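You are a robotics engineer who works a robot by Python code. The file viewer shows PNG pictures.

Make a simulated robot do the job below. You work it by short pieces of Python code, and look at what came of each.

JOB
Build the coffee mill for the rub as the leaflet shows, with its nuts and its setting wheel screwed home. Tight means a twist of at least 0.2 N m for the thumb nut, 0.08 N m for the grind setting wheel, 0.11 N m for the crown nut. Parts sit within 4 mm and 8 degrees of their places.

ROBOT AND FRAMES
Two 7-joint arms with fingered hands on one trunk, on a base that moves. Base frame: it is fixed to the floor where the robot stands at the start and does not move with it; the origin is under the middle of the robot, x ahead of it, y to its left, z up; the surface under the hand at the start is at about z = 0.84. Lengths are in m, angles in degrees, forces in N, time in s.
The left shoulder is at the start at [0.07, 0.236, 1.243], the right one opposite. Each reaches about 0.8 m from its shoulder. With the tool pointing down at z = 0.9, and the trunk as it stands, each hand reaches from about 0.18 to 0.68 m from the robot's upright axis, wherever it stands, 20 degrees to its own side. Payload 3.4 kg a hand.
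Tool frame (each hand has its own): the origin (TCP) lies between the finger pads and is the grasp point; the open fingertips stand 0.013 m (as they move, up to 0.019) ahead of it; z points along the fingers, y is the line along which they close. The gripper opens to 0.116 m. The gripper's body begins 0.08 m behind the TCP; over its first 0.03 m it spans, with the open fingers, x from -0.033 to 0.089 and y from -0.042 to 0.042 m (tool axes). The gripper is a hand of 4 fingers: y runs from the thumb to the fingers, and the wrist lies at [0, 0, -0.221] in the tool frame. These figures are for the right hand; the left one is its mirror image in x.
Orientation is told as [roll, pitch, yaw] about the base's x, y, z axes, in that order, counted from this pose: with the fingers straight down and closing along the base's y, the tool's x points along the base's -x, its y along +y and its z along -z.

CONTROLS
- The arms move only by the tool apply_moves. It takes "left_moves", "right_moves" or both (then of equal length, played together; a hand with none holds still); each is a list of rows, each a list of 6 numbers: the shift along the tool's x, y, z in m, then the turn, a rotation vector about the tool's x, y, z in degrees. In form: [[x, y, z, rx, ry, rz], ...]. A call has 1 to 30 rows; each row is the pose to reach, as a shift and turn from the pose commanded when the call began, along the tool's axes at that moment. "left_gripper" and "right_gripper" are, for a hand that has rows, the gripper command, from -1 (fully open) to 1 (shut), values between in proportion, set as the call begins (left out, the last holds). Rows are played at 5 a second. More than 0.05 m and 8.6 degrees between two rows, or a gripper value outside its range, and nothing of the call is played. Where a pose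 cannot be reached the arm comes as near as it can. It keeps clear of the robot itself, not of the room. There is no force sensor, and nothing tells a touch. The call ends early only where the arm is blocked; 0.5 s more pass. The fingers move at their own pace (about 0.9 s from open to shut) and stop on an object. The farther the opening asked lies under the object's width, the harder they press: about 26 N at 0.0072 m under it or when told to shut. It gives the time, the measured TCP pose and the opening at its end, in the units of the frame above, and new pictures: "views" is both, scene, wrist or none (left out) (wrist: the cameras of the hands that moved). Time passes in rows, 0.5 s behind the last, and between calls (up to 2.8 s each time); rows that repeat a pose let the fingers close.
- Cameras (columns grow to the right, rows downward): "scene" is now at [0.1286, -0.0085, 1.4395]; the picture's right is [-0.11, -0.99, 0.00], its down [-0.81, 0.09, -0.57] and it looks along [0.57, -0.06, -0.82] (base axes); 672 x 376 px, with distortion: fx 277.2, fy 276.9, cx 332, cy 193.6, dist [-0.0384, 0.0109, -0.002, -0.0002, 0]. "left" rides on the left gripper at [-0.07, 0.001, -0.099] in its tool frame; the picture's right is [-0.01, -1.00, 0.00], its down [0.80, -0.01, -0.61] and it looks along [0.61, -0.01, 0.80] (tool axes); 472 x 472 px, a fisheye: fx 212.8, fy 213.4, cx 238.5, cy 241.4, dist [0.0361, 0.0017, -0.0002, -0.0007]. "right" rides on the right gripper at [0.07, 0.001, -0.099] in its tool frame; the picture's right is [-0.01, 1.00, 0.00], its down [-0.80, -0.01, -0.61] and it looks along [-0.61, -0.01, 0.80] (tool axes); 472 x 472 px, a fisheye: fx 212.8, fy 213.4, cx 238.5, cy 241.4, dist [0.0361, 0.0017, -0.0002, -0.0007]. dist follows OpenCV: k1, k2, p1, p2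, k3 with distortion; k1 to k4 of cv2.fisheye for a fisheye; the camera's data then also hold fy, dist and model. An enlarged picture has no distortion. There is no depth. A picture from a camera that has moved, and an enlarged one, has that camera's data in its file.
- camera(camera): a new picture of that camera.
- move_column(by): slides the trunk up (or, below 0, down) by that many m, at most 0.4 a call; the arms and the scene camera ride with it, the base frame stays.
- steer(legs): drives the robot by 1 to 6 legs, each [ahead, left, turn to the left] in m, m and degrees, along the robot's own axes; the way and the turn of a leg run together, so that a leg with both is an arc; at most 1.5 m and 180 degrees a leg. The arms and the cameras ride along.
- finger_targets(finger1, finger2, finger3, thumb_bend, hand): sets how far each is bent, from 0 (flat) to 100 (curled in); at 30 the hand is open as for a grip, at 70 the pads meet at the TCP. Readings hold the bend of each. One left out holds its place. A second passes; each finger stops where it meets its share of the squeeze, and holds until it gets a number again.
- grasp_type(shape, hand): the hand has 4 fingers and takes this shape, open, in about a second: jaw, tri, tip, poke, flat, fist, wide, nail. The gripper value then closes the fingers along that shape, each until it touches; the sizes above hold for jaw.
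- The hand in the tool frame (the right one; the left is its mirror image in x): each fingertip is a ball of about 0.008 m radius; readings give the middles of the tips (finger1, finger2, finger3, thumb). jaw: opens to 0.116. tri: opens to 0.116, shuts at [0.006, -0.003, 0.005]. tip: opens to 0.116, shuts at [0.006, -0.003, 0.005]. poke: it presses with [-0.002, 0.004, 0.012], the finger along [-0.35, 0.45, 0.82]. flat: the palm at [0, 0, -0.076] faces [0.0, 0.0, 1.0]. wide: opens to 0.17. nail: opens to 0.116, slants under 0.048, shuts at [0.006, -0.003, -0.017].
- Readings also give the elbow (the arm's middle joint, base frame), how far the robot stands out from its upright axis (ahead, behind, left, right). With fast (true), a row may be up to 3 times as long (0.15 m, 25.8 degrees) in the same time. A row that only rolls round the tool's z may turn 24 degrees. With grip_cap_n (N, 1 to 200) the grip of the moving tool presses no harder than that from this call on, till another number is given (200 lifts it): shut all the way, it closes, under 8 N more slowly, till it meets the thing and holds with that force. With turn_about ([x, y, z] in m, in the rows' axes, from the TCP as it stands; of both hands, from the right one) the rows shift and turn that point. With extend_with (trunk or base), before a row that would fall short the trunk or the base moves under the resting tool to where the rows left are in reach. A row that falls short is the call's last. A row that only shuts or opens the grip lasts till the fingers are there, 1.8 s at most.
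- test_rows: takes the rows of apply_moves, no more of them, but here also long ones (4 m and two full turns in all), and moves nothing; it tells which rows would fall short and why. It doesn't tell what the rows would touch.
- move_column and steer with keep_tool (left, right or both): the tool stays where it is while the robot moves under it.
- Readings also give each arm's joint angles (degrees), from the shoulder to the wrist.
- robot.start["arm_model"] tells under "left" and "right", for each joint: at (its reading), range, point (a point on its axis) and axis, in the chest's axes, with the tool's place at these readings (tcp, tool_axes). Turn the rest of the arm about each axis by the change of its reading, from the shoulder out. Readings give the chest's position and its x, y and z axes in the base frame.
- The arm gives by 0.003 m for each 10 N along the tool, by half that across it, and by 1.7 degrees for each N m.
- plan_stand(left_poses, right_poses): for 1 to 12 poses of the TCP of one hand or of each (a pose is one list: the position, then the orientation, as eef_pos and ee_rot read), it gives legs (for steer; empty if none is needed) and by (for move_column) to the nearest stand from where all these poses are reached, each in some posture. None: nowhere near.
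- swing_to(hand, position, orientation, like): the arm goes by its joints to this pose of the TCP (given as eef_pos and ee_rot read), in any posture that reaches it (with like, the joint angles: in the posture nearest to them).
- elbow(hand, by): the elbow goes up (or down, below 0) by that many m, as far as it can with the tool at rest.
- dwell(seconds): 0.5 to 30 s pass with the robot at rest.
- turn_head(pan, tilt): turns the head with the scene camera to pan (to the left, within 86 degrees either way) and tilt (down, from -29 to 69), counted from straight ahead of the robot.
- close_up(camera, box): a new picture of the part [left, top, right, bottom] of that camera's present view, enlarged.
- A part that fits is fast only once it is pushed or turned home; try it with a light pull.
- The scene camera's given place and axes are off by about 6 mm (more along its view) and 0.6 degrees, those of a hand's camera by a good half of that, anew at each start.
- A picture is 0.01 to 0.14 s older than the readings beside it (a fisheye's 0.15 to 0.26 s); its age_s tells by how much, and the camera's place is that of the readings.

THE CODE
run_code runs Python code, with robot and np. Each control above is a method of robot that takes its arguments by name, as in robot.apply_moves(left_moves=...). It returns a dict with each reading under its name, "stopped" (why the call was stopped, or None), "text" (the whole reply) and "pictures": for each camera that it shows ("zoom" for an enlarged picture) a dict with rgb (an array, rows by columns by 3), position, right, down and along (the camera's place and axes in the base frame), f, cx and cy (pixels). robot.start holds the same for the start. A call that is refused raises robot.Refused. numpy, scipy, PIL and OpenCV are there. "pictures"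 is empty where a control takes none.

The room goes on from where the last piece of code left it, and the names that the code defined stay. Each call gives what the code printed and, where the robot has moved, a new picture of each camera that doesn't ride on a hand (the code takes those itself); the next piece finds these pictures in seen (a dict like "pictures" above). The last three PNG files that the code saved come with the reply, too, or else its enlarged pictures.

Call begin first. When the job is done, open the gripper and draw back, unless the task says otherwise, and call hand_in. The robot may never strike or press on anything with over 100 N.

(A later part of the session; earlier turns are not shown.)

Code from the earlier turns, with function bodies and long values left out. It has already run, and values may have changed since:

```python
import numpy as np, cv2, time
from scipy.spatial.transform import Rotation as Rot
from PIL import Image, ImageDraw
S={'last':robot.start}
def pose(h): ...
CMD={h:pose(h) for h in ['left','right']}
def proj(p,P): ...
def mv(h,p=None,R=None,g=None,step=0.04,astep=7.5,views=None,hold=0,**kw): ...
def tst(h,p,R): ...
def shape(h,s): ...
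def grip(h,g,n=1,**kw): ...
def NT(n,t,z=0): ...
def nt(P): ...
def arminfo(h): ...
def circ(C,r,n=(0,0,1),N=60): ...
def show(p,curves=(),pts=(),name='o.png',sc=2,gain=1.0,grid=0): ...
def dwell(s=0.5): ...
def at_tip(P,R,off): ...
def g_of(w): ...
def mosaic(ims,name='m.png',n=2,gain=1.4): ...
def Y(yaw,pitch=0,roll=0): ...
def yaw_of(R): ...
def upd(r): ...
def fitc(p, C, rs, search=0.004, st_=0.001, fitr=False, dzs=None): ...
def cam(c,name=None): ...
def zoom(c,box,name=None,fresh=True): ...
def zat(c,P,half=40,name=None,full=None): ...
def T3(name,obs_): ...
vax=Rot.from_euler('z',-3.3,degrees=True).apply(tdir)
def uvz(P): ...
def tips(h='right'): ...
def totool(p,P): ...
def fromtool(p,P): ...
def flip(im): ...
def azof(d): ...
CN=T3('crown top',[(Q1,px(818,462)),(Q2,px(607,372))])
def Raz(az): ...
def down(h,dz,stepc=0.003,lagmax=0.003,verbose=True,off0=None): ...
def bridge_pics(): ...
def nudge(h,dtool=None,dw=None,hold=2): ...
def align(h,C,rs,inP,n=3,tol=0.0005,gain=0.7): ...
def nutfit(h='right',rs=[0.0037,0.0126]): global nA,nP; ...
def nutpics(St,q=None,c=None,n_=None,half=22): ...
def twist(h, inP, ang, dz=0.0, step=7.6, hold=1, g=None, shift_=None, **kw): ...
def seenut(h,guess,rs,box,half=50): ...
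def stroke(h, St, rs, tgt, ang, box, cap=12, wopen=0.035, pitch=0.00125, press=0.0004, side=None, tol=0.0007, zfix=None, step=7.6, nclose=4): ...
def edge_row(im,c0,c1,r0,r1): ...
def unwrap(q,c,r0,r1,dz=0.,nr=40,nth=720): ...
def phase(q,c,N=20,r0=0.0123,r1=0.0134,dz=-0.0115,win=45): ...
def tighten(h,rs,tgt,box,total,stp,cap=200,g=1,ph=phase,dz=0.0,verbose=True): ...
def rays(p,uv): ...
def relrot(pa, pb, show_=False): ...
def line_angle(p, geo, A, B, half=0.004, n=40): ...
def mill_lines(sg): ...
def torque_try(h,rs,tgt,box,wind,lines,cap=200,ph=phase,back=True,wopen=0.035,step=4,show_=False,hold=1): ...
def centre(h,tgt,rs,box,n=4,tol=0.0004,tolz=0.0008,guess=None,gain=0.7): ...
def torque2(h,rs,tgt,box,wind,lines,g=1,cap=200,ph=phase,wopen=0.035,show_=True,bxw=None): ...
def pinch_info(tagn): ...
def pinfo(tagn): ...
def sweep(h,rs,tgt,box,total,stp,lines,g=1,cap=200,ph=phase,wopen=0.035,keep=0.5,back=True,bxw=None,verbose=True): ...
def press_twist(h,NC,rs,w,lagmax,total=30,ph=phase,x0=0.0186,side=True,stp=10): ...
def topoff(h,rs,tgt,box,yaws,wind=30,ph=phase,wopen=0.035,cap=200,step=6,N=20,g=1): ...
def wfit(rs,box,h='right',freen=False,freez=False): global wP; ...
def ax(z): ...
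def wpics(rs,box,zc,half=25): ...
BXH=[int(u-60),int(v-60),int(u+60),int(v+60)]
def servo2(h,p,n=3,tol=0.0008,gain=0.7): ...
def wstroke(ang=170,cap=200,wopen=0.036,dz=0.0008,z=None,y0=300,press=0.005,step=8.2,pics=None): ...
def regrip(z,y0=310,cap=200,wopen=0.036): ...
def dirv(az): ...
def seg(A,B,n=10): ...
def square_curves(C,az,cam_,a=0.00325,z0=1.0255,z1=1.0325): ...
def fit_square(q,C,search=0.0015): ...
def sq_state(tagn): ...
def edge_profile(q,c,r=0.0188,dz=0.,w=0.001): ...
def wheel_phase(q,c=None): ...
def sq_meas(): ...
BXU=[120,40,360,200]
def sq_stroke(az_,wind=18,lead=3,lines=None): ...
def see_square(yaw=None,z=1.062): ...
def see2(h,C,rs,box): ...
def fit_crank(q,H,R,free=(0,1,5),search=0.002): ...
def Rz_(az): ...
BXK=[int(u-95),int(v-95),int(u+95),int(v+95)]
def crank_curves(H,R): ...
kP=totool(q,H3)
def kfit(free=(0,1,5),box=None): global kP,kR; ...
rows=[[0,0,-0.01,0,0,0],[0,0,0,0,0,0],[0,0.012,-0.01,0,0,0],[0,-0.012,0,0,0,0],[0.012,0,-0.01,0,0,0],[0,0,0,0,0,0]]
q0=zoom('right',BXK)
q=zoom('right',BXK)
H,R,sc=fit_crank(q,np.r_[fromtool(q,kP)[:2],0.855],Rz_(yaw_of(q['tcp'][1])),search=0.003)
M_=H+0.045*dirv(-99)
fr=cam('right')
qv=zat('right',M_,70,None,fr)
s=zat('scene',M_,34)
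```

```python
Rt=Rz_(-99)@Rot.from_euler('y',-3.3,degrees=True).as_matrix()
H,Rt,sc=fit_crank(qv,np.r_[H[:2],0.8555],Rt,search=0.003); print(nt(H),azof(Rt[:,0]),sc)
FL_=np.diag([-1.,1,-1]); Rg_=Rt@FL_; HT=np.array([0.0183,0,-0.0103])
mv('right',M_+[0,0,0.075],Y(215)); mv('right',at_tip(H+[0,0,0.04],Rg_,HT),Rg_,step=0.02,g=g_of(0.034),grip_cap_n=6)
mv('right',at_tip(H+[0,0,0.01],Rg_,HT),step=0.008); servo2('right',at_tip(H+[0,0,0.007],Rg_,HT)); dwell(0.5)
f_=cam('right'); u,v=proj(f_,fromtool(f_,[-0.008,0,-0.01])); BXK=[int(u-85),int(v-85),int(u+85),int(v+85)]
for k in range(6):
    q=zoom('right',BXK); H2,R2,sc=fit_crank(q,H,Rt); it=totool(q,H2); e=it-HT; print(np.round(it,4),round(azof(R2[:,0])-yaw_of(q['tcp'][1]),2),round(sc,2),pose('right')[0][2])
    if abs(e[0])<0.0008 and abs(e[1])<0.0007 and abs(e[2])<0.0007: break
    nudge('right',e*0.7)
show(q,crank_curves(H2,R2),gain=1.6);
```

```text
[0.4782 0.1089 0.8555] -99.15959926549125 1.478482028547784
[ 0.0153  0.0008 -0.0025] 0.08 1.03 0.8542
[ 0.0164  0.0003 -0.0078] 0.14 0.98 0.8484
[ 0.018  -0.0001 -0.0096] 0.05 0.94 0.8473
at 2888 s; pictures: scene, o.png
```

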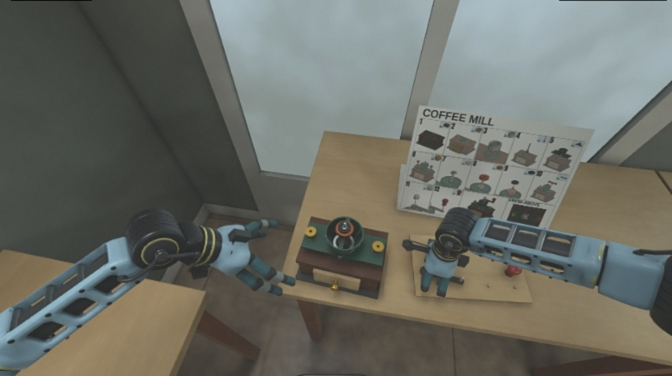

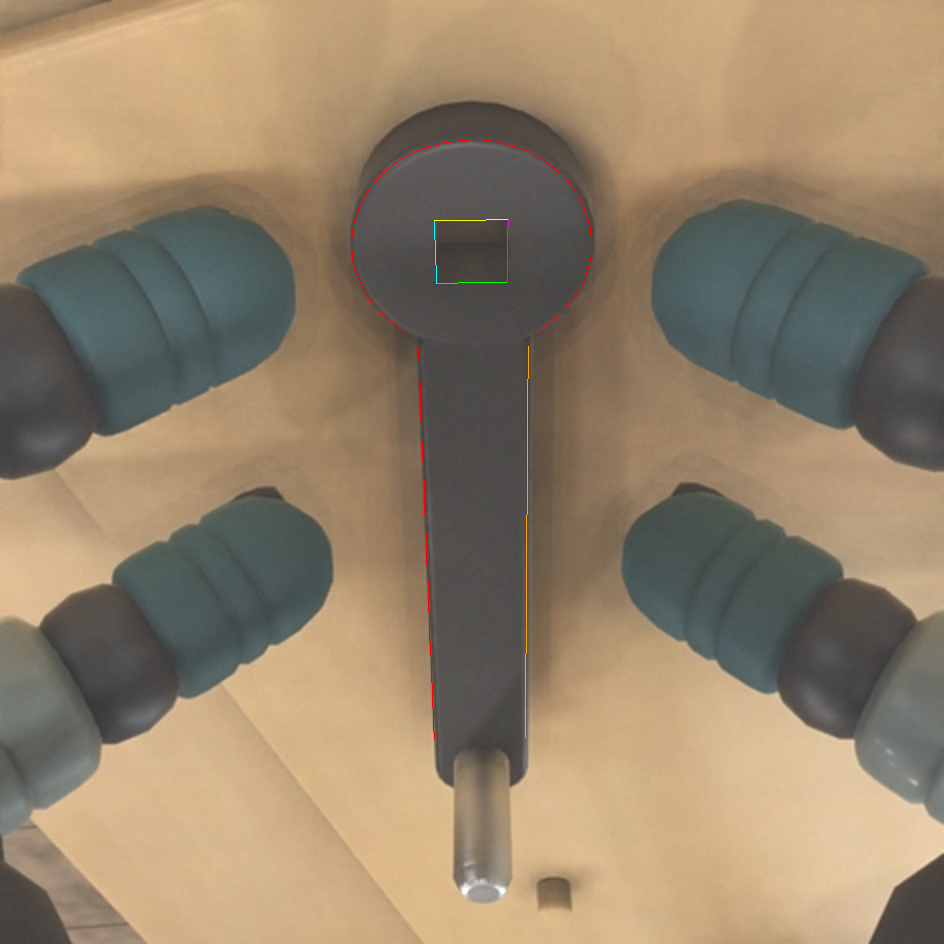

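```python
nudge('right',[0,0,0.0012])
grip('right',1,12,grip_cap_n=7); dwell(0.6); tips('right')
q1=zoom('right',BXK); H2,R2,sc=fit_crank(q1,H,Rt); print(totool(q1,H2),sc,pose('right')[0][2])
kP=totool(q1,H2); kR=q1['tcp'][1].T@R2
mv('right',CMD['right'][0]+[0,0,0.010],step=0.003); dwell(0.8); tips('right')
q2,H3,R3=kfit()
upd(robot.apply_moves(right_moves=rows)); dwell(5); tips('right')
q3,H3,R3=kfit()
s=zat('scene',M_,36)
mosaic([q1['rgb'],q2['rgb'],show(q3,crank_curves(H3,R3),name=None,sc=1),np.array(Image.fromarray(s['rgb']).resize((839,472)))[:,183:655]],gain=1.6)
```

```text
right w 0.0112 [71.0, 74.0, 74.0, 48.0] [[0.0185, 0.0141, -0.0178], [-0.0187, 0.0099, -0.0184], [-0.0193, -0.0091, -0.0185], [0.02, -0.014, -0.0193]]
[ 0.0222  0.0001 -0.0103] 0.7756761419132157 0.8467
right w 0.0112 [71.0, 74.0, 74.0, 48.0] [[0.0185, 0.0141, -0.0178], [-0.0187, 0.0099, -0.0184], [-0.0193, -0.0091, -0.0185], [0.02, -0.014, -0.0193]]
hub in tool [ 0.0222  0.     -0.0103] rot [-0.4  0.1  0.2] sc 0.78 uvz [ 0.0198 -0.207   0.8652] az -99.0 [0.0281 0.019 ]
right w 0.0112 [71.0, 74.0, 74.0, 48.0] [[0.0185, 0.0141, -0.0178], [-0.0187, 0.0099, -0.0184], [-0.0193, -0.0091, -0.0185], [0.02, -0.014, -0.0193]]
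hub in tool [ 0.0222  0.0001 -0.0103] rot [-0.4  0.1  0.1] sc 0.85 uvz [ 0.0196 -0.208   0.8677] az -99.0 [0.0281 0.019 ]
at 2902 s; pictures: scene, m.png
```

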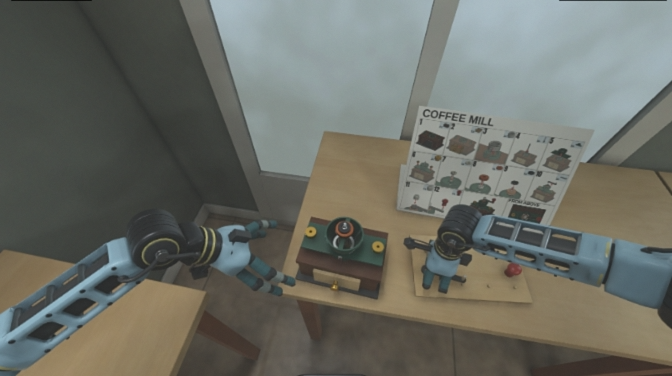

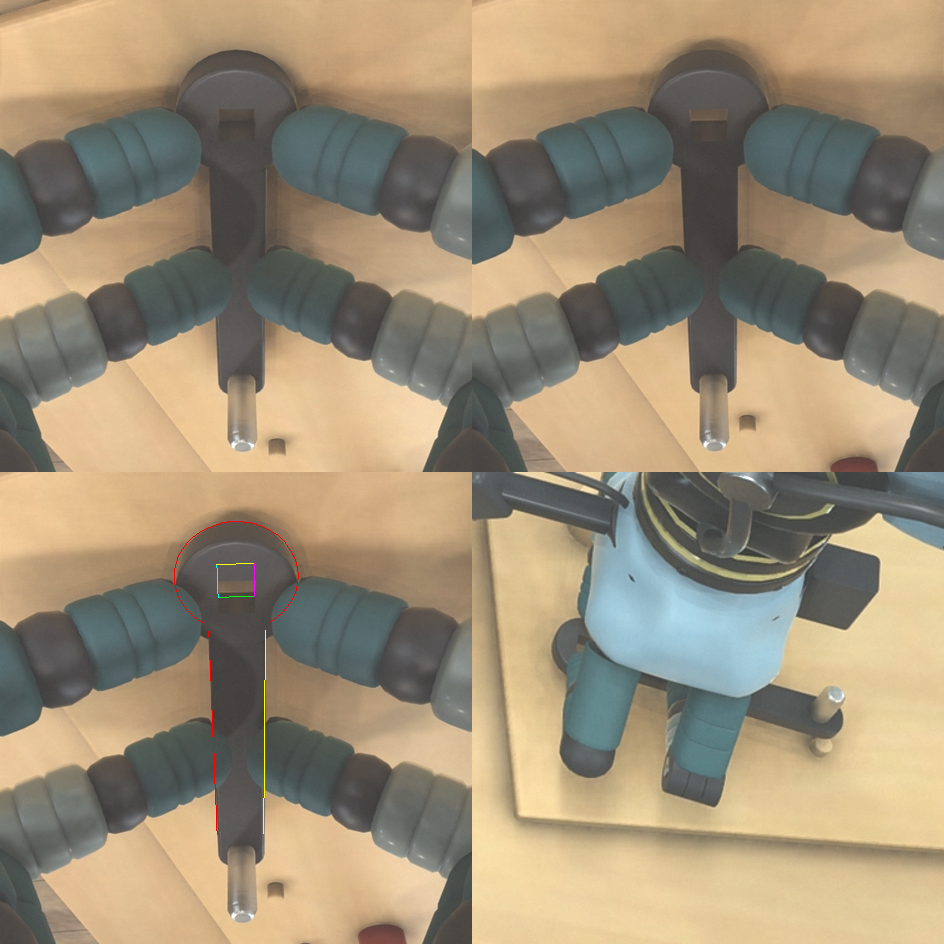

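```python
def crank_curves(H,R):
    T=lambda P:H+np.array(P)@R.T
    a=0.00355; sq=[(a,a),(a,-a),(-a,-a),(-a,a),(a,a)]
    th=np.radians(np.linspace(110,250,24))
    return [T(np.c_[0.0118*np.cos(th),0.0118*np.sin(th),0*th-0.0003]),T(np.c_[0.0118*np.cos(th),0.0118*np.sin(th),0*th-0.0076])]+[T(seg([*sq[k],0],[*sq[k+1],0],8)) for k in range(4)]+[T(seg([0.015,s_*0.0059,-0.002],[0.085,s_*0.0068,-0.002],16)) for s_ in (1,-1)]
kP=np.array([0.0183,0,-0.0103]); q3,H3,R3=kfit()
Rs_=Y(266.7)
mv('right',CMD['right'][0]+[0,0,0.05],step=0.01)
mv('right',at_tip(NT(0.465,0.13,1.058),Rs_,kP),Rs_,step=0.02); dwell(0.5)
q4,H3,R3=kfit()
mosaic([show(q3,crank_curves(fromtool(q3,kP),q3['tcp'][1]@kR),name=None,sc=1),show(q4,crank_curves(H3,R3),name=None,sc=1)],gain=1.6)
```

```text
hub in tool [ 0.019   0.0001 -0.0103] rot [-0.4  0.1  0.1] sc 0.87 uvz [ 0.0192 -0.2112  0.868 ] az -99.0 [0.0281 0.019 ]
hub in tool [ 0.019  -0.0002 -0.0103] rot [-0.4  0.1  0.1] sc 1.4 uvz [ 0.0051 -0.1893  1.0574] az -93.3 [0.0294 0.0189]
at 2907 s; pictures: scene, m.png
```

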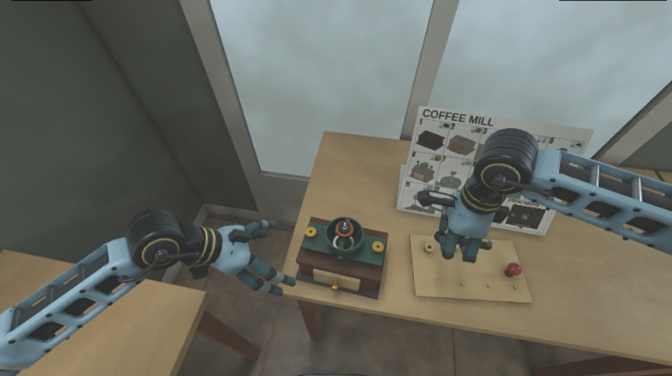

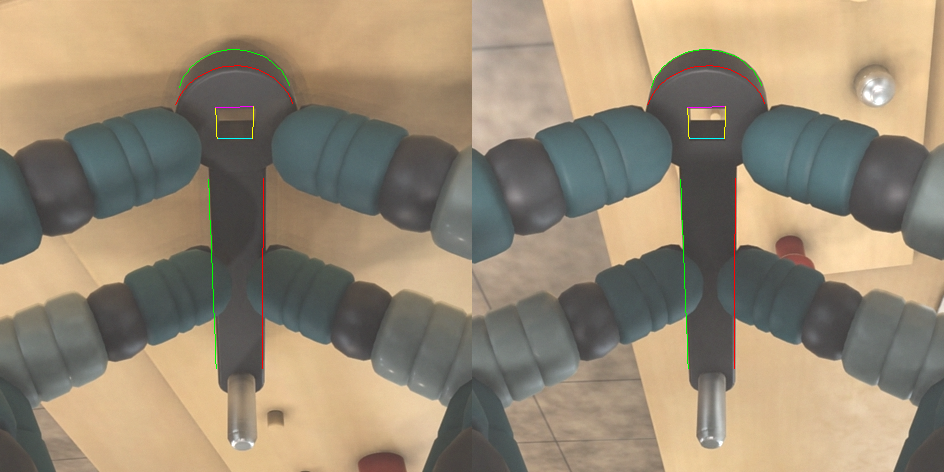

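```python
mv('right',at_tip(ax(1.058)-0.018*vax,Rs_,kP),step=0.02); dwell(0.8)
fr=cam('right'); qs=zat('right',ax(1.03),22,None,fr)
def fit_square2(q,C,search=0.003):
    # like fit_square, with the tip's rim added to fix the height
    old=globals()['square_curves']
    globals()['square_curves']=lambda C_,az,cam_: old(C_,az,cam_)+[circ(np.r_[C_[:2],1.039],0.002,N=24)]
    try: return fit_square(q,C,search)
    finally: globals()['square_curves']=old
Cs,azq,sc=fit_square2(qs,ax(1.0325)); print(uvz(Cs),azq,sc)
q,H3,R3=kfit()
L=zat('left',ax(1.045)-0.035*vax,40)
mosaic([show(qs,square_curves(Cs,azq,qs['position'])+[circ(np.r_[Cs[:2],1.039],0.002)],name=None,sc=1),flip(show(L,crank_curves(H3,R3)+[np.array([np.r_[Cs[:2],1.0],np.r_[Cs[:2],1.039]])],name=None,sc=1))],gain=1.6)
```

```text
[0.0004 0.0002 1.0325] 82.96759707664181 1.9610456032060863
hub in tool [ 0.0189 -0.0002 -0.0103] rot [-0.4  0.1  0.1] sc 0.85 uvz [ 0.0016 -0.0202  1.0599] az -93.2 [0.0277 0.0189]
at 2910 s; pictures: scene, m.png
```

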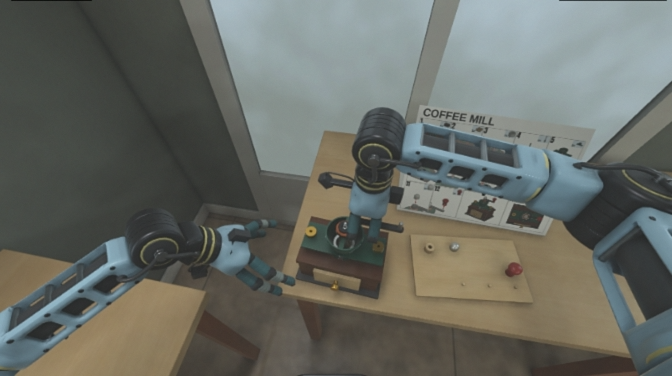

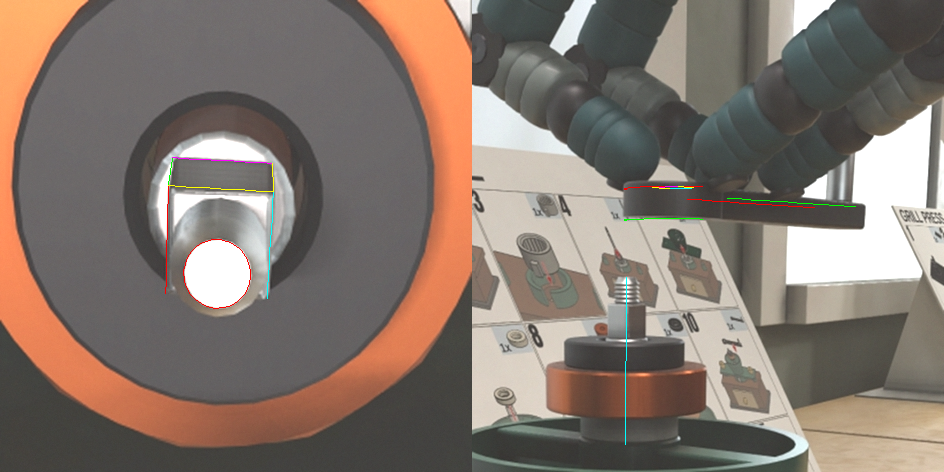

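```python
TP=np.r_[Cs[:2],1.039]; Rs_=Y(263.0)
mv('right',at_tip(ax(1.055),Rs_,kP)+np.clip(CMD['right'][0]-pose('right')[0],-0.002,0.002),Rs_,step=0.006)
servo2('right',at_tip(ax(1.0495),Rs_,kP),n=4,tol=0.0006); dwell(0.6)
def kpics():
    q,H3,R3=kfit(); qs=zat('right',H3,24); L=zat('left',ax(1.035),20); print('hub-axis mm',np.round((H3-ax(H3[2]))*1000,1))
    return H3,[show(qs,crank_curves(H3,R3)[2:6]+[circ(TP,0.002)],name=None,sc=1),flip(show(L,[np.array([ax(1.0),ax(1.06)]),circ(H3-[0,0,0.0078],0.0118)],name=None,sc=1))]
H3,ims=kpics(); mosaic(ims,gain=1.7)
```

```text
hub in tool [ 0.0192 -0.0003 -0.0103] rot [-0.4  0.1  0. ] sc 0.85 uvz [0.0012 0.0012 1.0502] az -96.9 [0.0286 0.0194]
hub-axis mm [1.1 0.6 0. ]
at 2916 s; pictures: scene, m.png
```

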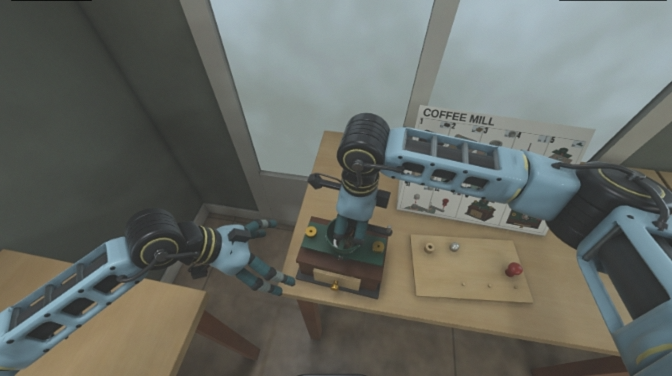

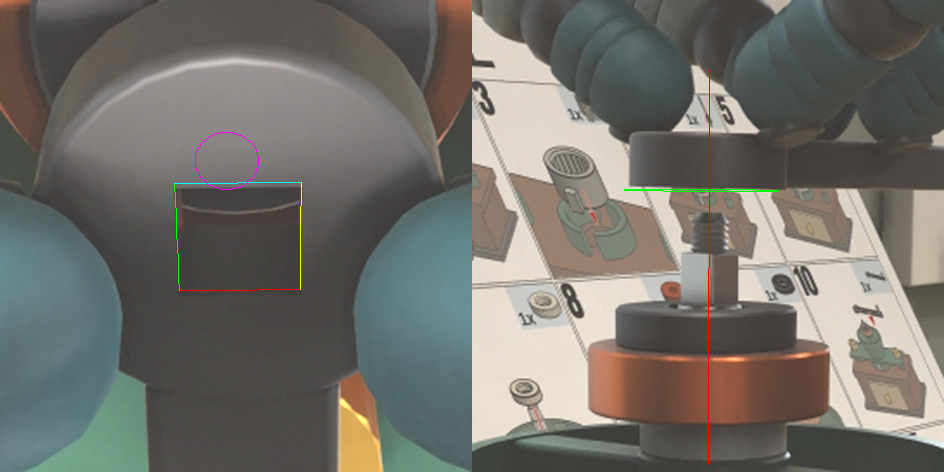

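```python
mv('right',CMD['right'][0]-[0,0,0.0055],step=0.0012); dwell(0.6)
H3,ims=kpics()
mosaic(ims,gain=1.7)
```

```text
hub in tool [ 0.0192 -0.0004 -0.0103] rot [-0.4  0.1  0.1] sc 0.8 uvz [0.0013 0.0004 1.0436] az -96.8 [0.0286 0.0194]
hub-axis mm [ 0.9 -0.2  0. ]
at 2918 s; pictures: scene, m.png
```

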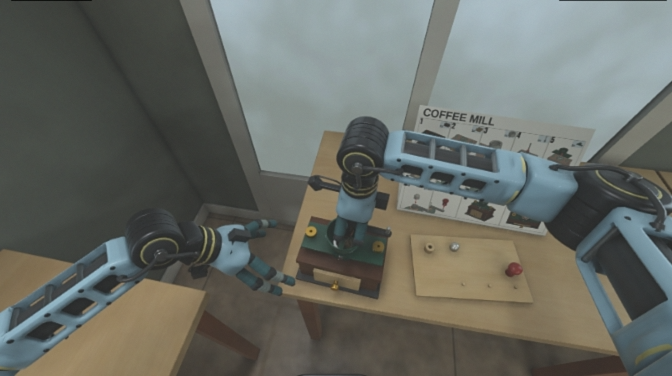

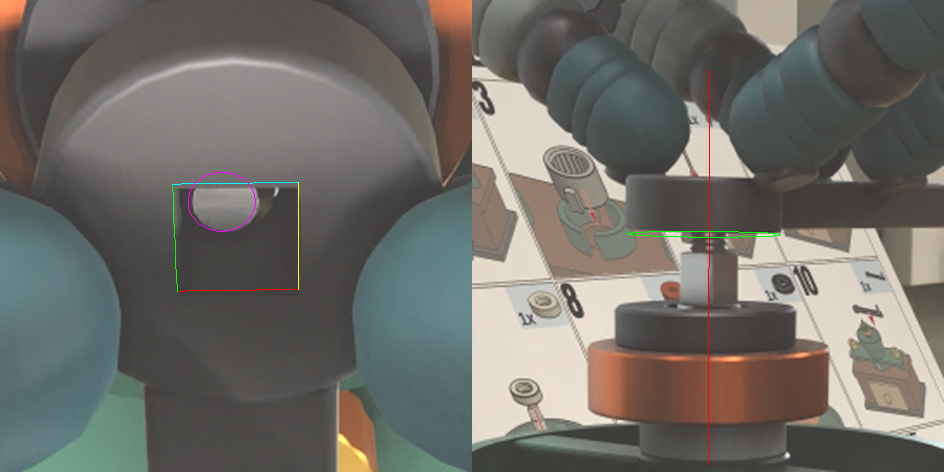

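```python
nudge('right',[-0.0003,-0.0006,0.001])
lag=down('right',0.005,0.0013,0.002); dwell(0.5)
H3,ims=kpics()
mosaic(ims,gain=1.7)
```

```text
z 1.0314 lag -0.1; z 1.0289 lag -1.3; z 1.0294 lag 0.5; z 1.0291 lag 1.3;
hub in tool [ 0.0191 -0.0004 -0.0103] rot [-0.4  0.1  0.1] sc 0.77 uvz [0.0007 0.0006 1.0387] az -96.8 [0.0286 0.0194]
hub-axis mm [0.4 0.2 0. ]
at 2923 s; pictures: scene, m.png
```

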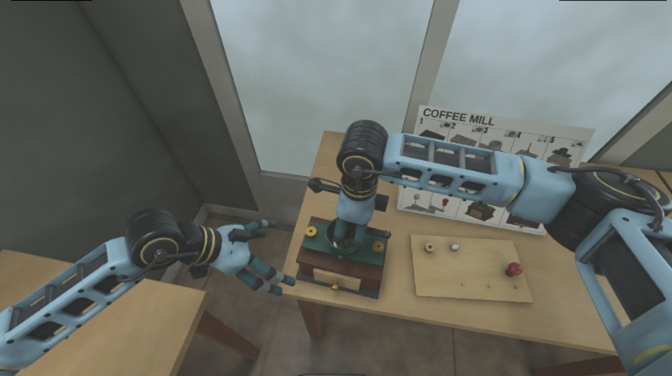

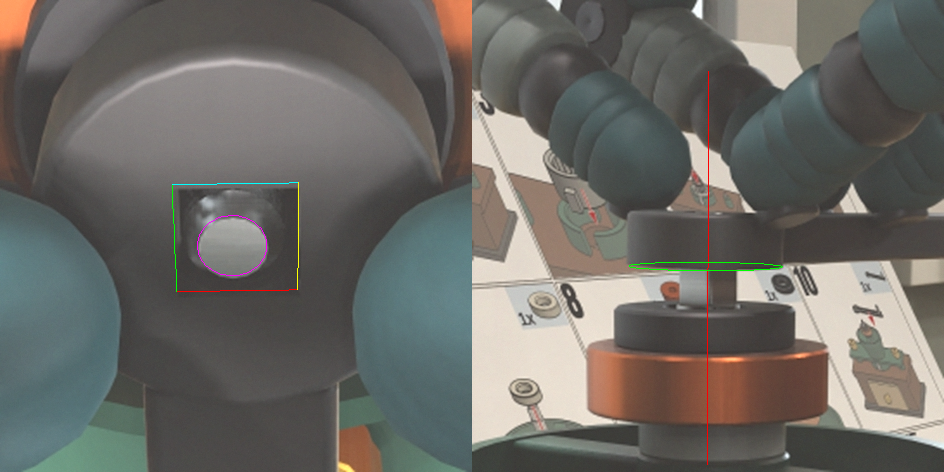

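```python
lag=down('right',0.0075,0.0015,0.0025); dwell(0.5)
H3,ims=kpics()
mosaic(ims,gain=1.7)
```

```text
z 1.0263 lag -1.2; z 1.0255 lag -0.5; z 1.0235 lag -1.0; z 1.0228 lag -0.2; z 1.0219 lag 0.4;
hub in tool [ 0.0191 -0.0003 -0.0103] rot [-0.4  0.1  0.1] sc 0.91 uvz [-0.0003  0.001   1.0327] az -96.9 [0.0286 0.0194]
hub-axis mm [-0.4  1.   0. ]
at 2928 s; pictures: scene, m.png
```

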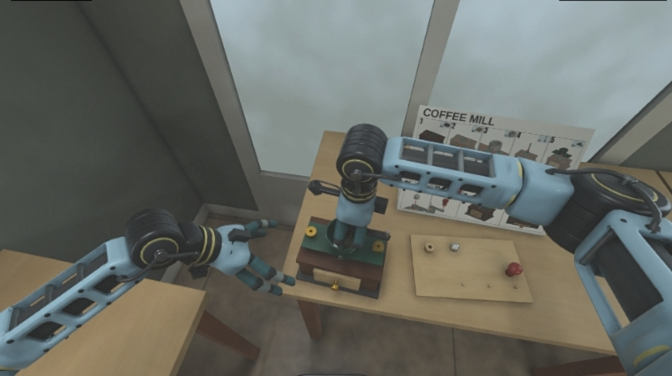

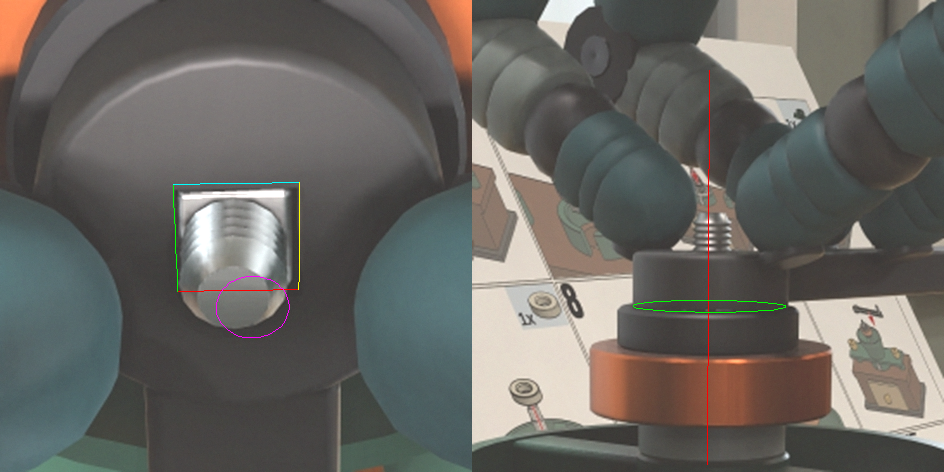

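```python
servo2('right',np.r_[at_tip(TP,CMD['right'][1],kP)[:2],pose('right')[0][2]],n=2)
twist('right',kP,-80,0,step=6,hold=2); dwell(0.5); print('cmd-meas',CMD['right'][0]-pose('right')[0]); q,H3,R3=kfit()
twist('right',kP,-78,0,step=6,hold=2); dwell(0.5); print('cmd-meas',CMD['right'][0]-pose('right')[0]); q,H3,R3=kfit()
grip('right',g_of(0.034),5); dwell(0.5)
mv('right',CMD['right'][0]+[0,0,0.055],step=0.01); dwell(0.7)
fl=cam('left'); L=zat('left',ax(1.03)+0.035*dirv(105),55,None,fl); qa=zat('right',ax(1.03)+0.04*dirv(105),70)
mosaic([q['rgb'],qa['rgb'],flip(L['rgb'])],gain=1.6)
```

```text
cmd-meas [ 0.0003  0.0012 -0.002 ]
hub in tool [ 0.0185 -0.0008 -0.0103] rot [-0.4  0.1  0.7] sc 0.54 uvz [0.0008 0.0014 1.033 ] az -176.3 [0.0286 0.0194]
cmd-meas [ 0.0006 -0.0015 -0.0015]
hub in tool [ 0.0176 -0.0005 -0.0103] rot [-0.4  0.1  0.4] sc 0.61 uvz [-0.0007  0.0031  1.0324] az 105.5 [0.0286 0.0194]
at 2942 s; pictures: scene, m.png
```

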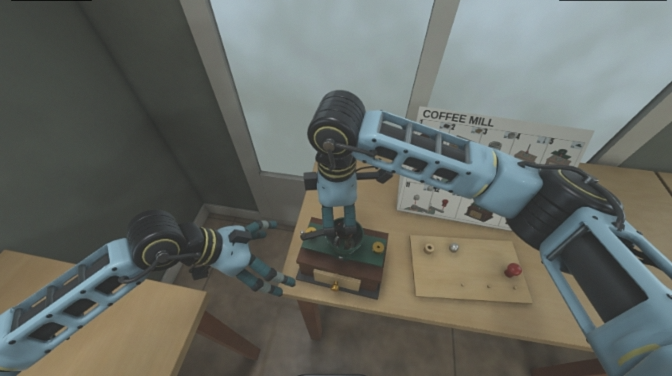

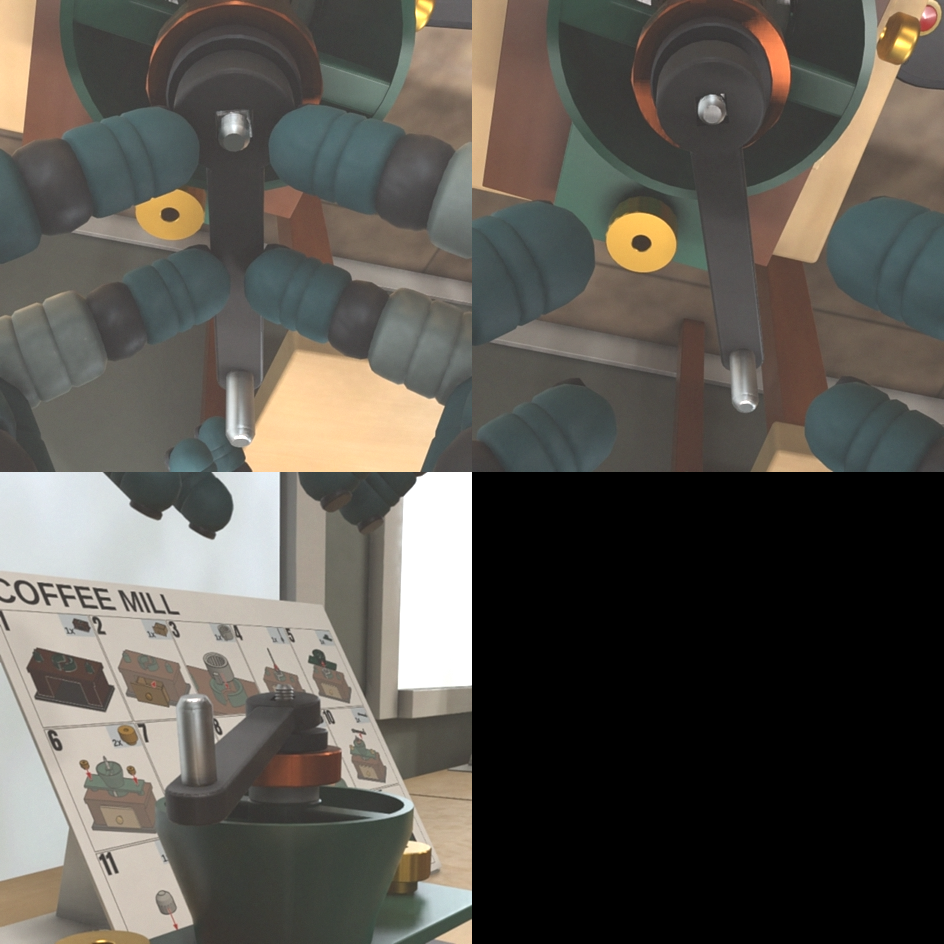

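```python
PinT=T3('pin top',[(qa,(275,405)),(L,(471-194,471-226))]); PinB=T3('pin base',[(qa,(268,356)),(L,(471-199,471-311))])
d=PinT-TP; print('az',azof(d),'r',np.linalg.norm(d[:2]),'len',np.linalg.norm(PinT-PinB))
aC=azof(d)
RL=Y(aC+20,45); F3=np.array([0.0195,-0.0664,0.005])
tipP=np.r_[PinT[:2],PinB[2]+0.013]+0.016*dirv(aC+20-90)+0.003*dirv(aC+20+180)
Pl=at_tip(tipP,RL,F3); print(nt(Pl)); tst('left',Pl,RL)
mv('left',Pl+0.04*dirv(aC+20)+0.01*dirv(aC-70),RL,step=0.015); mv('left',Pl+0.004*dirv(aC-70),step=0.008); servo2('left',Pl); dwell(0.6); arminfo('left'); tips('left')
fl=cam('left'); qa=zat('right',tipP,45); s=zat('scene',tipP,36)
mosaic([fl['rgb'],qa['rgb'],np.array(Image.fromarray(s['rgb']).resize((839,472)))[:,183:655],flip(zat('left',ax(1.025),30)['rgb'])],gain=1.6)
```

```text
pin top [0.4369 0.403  1.0379] [0.22, 0.22]
pin base [0.4387 0.4005 1.0191] [0.28, 0.28]
az 111.73026528964141 r 0.091490411791129 len 0.01904019692905471
[0.3898 0.3802 1.0219]
every row is in reach
left fingertips at the last pose, as now bent (base frame): [[0.435, 0.201, 1.003], [0.445, 0.176, 1.03], [0.568, 0.223, 1.03], [0.559, 0.247, 1.004]]
tcp [0.3904 0.379  1.023 ] wrist [0.2837 0.4964 1.1802] elbow [0.0542 0.6853 1.1125] clr 0.571 [-1.4, 41.0, -33.2, 137.3, -141.5, 62.4, 83.9]
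left w 0.1156 [30.0, 30.0, 30.0, 27.0] [[-0.0182, 0.0664, 0.0049], [0.0189, 0.0658, 0.0057], [0.0188, -0.0665, 0.0039], [-0.0179, -0.066, 0.0054]]
at 2950 s; pictures: scene, m.png
```

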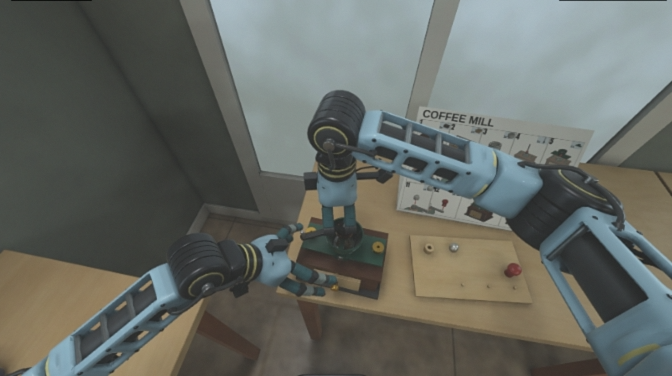

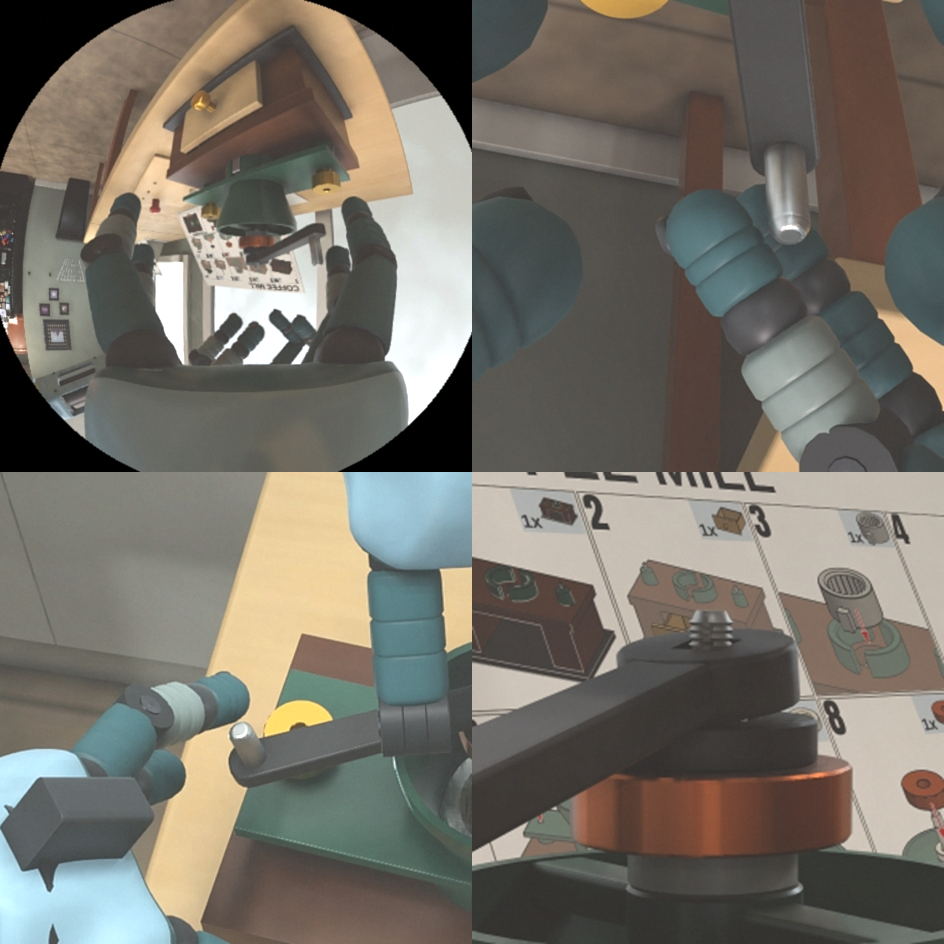

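```python
mv('left',CMD['left'][0]+[0,0,0.003]+0.002*dirv(aC+110))
shape('right','jaw'); grip('right',g_of(0.038),4)
wP=np.array([-0.0003,0.0002,0.0039]); Rq=Y(aC+9)
mv('right',at_tip(ax(1.06),Rq,wP),Rq); servo2('right',at_tip(ax(1.045),Rq,wP)); dwell(0.5)
qs=zat('right',ax(1.035),30); T2,rs,sc=fitc(qs,ax(1.039),[0.002],0.002,0.0005); print(uvz(T2),sc); im0=show(qs,[circ(T2,0.002)],name=None,sc=1)
mv('right',CMD['right'][0]-[0,0,0.024],step=0.006); servo2('right',at_tip(ax(1.0175),Rq,wP)); dwell(0.6)
qa=zoom('right',BXH); s=zat('scene',ax(1.03),40); L=zat('left',ax(1.025),32)
mosaic([im0,show(qa,[circ(ax(1.018),0.0188),circ(TP,0.002)],name=None,sc=1),np.array(Image.fromarray(s['rgb']).resize((839,472)))[:,183:655],flip(L['rgb'])],gain=1.6)
```

```text
[ 0.0017 -0.0013  1.039 ] 1.5135326903321158
at 2964 s; pictures: scene, m.png
```

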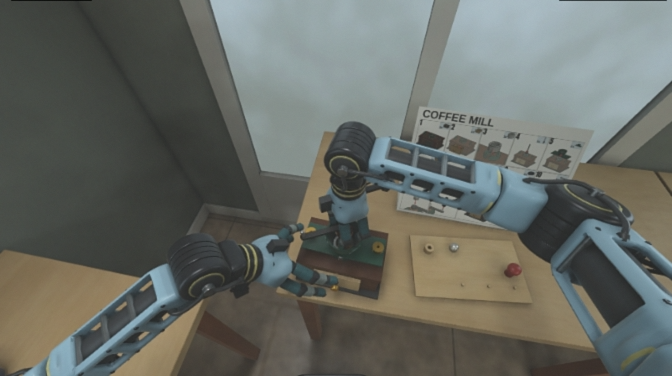

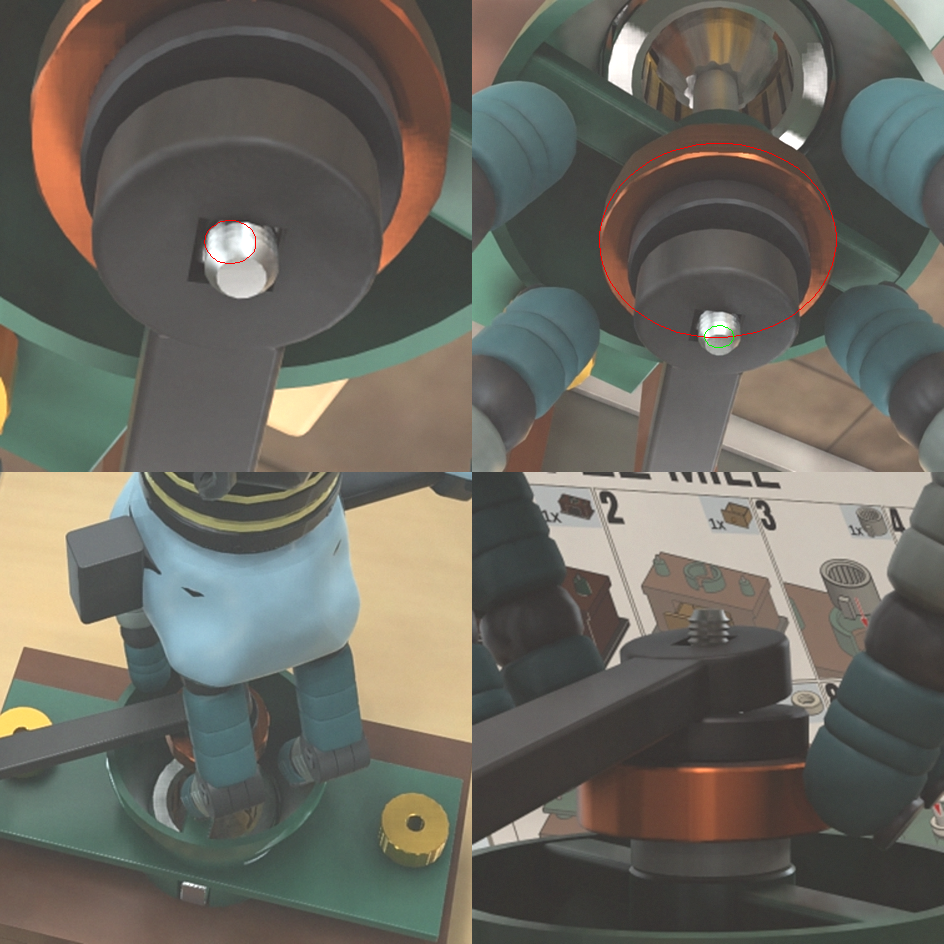

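```python
nudge('right',[-0.001,0.0003,0])
def crank_az(q=None):
    q=zat('right',ax(1.028)+0.04*dirv(aC),55) if q is None else q
    out=[]
    for s_ in (1,-1):
        A_=ax(1.028)+0.035*dirv(aC)+s_*0.0062*dirv(aC+90); B_=ax(1.022)+0.075*dirv(aC)+s_*0.0066*dirv(aC+90)
        out.append(line_angle(q,q,A_,B_,half=0.005)[0])
    return aC+np.mean(out),q
def wheel_step(n,stp=4,cap=200):
    grip('right',1,6,grip_cap_n=cap); dwell(0.5); ims=[]
    for k in range(n+1):
        if k: twist('right',wP,-stp,0,hold=2); dwell(0.5)
        lagy=yaw_of(pose('right')[1])-yaw_of(CMD['right'][1]); qa=zoom('right',BXH); wp=phase(qa,ax(1.018),N=12,r0=0.0188,r1=0.0198,dz=-0.0103,win=22)
        print(k*stp,'yaw',round(yaw_of(pose('right')[1]),1),'lag',round(lagy,2),'wheel',np.round(wp,3),'left bend',S['last']['left_bend'])
        if k in (0,n//2,n): ims.append(qa['rgb'])
    return ims
ims=wheel_step(5)
pa=zoom('right',BXU); s=zat('scene',ax(1.03)+0.04*dirv(aC),45)
mosaic(ims+[np.array(Image.fromarray(s['rgb']).resize((839,472)))[:,183:655]],gain=1.6)
```

```text
0 yaw 120.5 lag -0.27 wheel [17.793  0.006] left bend [30.0, 30.0, 30.0, 27.0]
4 yaw 116.7 lag -0.07 wheel [28.184  0.04 ] left bend [30.0, 30.0, 30.0, 27.0]
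8 yaw 113.0 lag 0.23 wheel [21.045  0.031] left bend [30.0, 30.0, 29.0, 27.0]
12 yaw 109.3 lag 0.53 wheel [16.87   0.031] left bend [30.0, 30.0, 29.0, 27.0]
16 yaw 105.4 lag 0.63 wheel [15.312  0.026] left bend [30.0, 30.0, 29.0, 27.0]
20 yaw 101.6 lag 0.83 wheel [14.368  0.031] left bend [30.0, 30.0, 29.0, 27.0]
at 2976 s; pictures: scene, m.png
```

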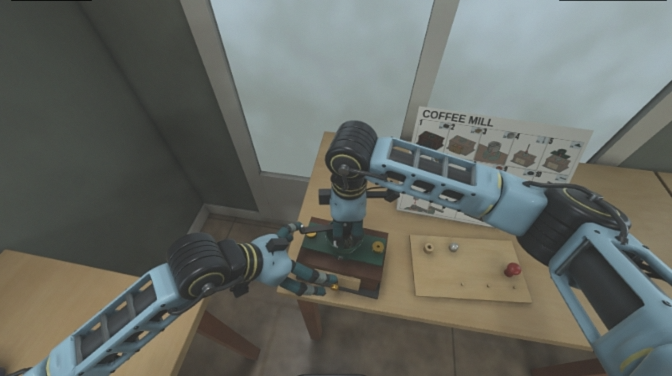

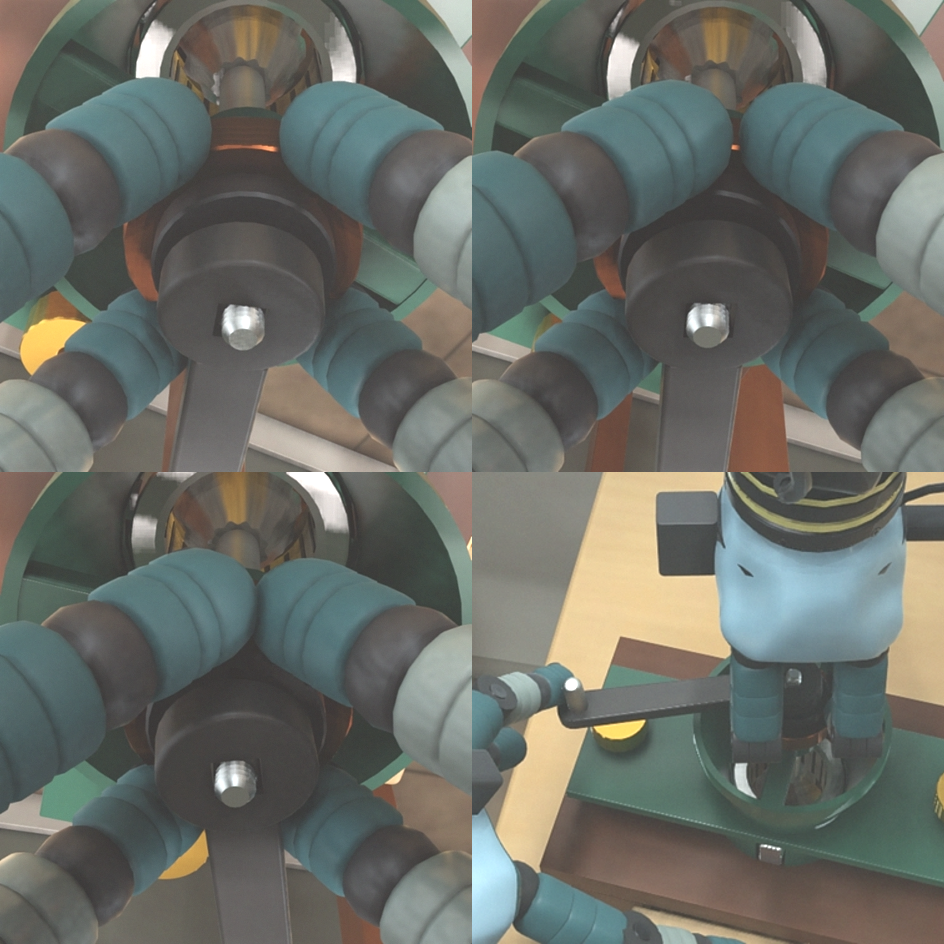

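```python
tips('right')
grip('right',g_of(0.038),4); dwell(0.8); pb=zoom('right',BXU); l2=yaw_of(pose('right')[1])-yaw_of(CMD['right'][1])
print('released lag',round(l2,2),'camera',np.round([line_angle(pb,pa,*l)[0]-line_angle(pa,pa,*l)[0] for l in mill_lines(-1)],2))
mv('right',CMD['right'][0]+[0,0,0.055],step=0.008); dwell(0.7)
qa=zat('right',ax(1.03)+0.04*dirv(aC),65); L=zat('left',ax(1.025),30); s=zat('scene',ax(1.03)+0.04*dirv(aC),40)
mosaic([qa['rgb'],flip(L['rgb']),np.array(Image.fromarray(s['rgb']).resize((839,472)))[:,183:655],cam('left')['rgb']],gain=1.6)
```

```text
right w 0.0125 [70.0, 68.0, 67.0, 69.0] [[0.0196, 0.0094, 0.0018], [-0.0191, 0.0128, 0.003], [-0.0188, -0.0138, 0.003], [0.0213, -0.0049, 0.0013]]
released lag 0.13 camera [0.76 0.82 0.72 0.64]
at 2981 s; pictures: scene, m.png
```

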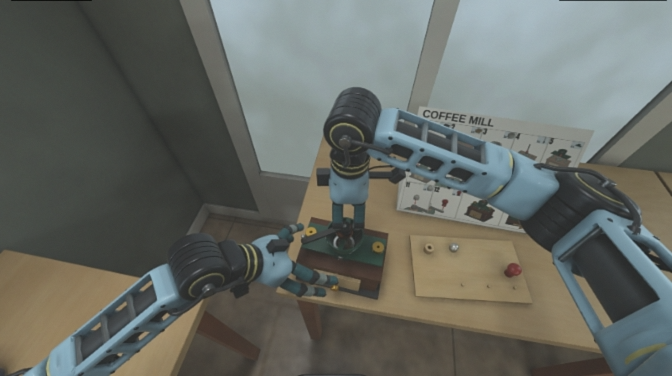

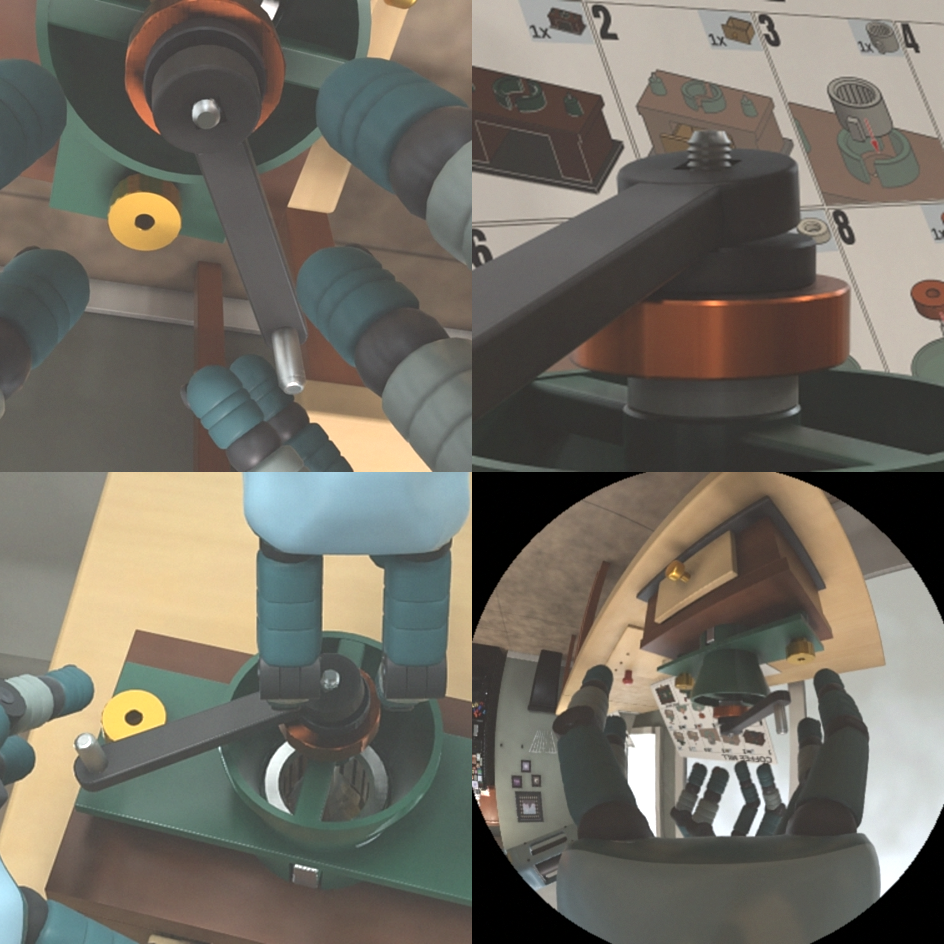

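```python
mv('right',NT(0.48,0.14,1.07),Y(100)); print(nt(CN))
CN0=NT(0.558,0.031,0.858); vs=[]; ims=[]
for yw,pt,dz in ((90,0,0.07),(20,25,0.035),(90,25,0.035)):
    R=Y(yw,-pt); mv('right',CN0+[0,0,dz+0.03]+(0.02 if pt else 0)*dirv(yw+180),R,g=g_of(0.09)); mv('right',CN0+[0,0,dz]+(0.02 if pt else 0)*dirv(yw+180),R); dwell(0.7)
    q=zat('right',CN0,32); vs.append(q); print(nt(q['position']))
    ims.append(show(q,[circ(np.r_[CN0[:2],z],0.011) for z in (0.847,0.862)]+[np.array([np.r_[CN0[:2],0.847],np.r_[CN0[:2],0.8695]])],name=None,sc=1))
s=zat('scene',CN0,31)
mosaic(ims+[vs[2]['rgb']],gain=1.2)
```

```text
[0.5584 0.031  0.8695]
[ 0.5553 -0.0422  1.0249]
[ 0.4398 -0.0119  0.953 ]
[ 0.5572 -0.093   0.9518]
at 2995 s; pictures: scene, m.png
```

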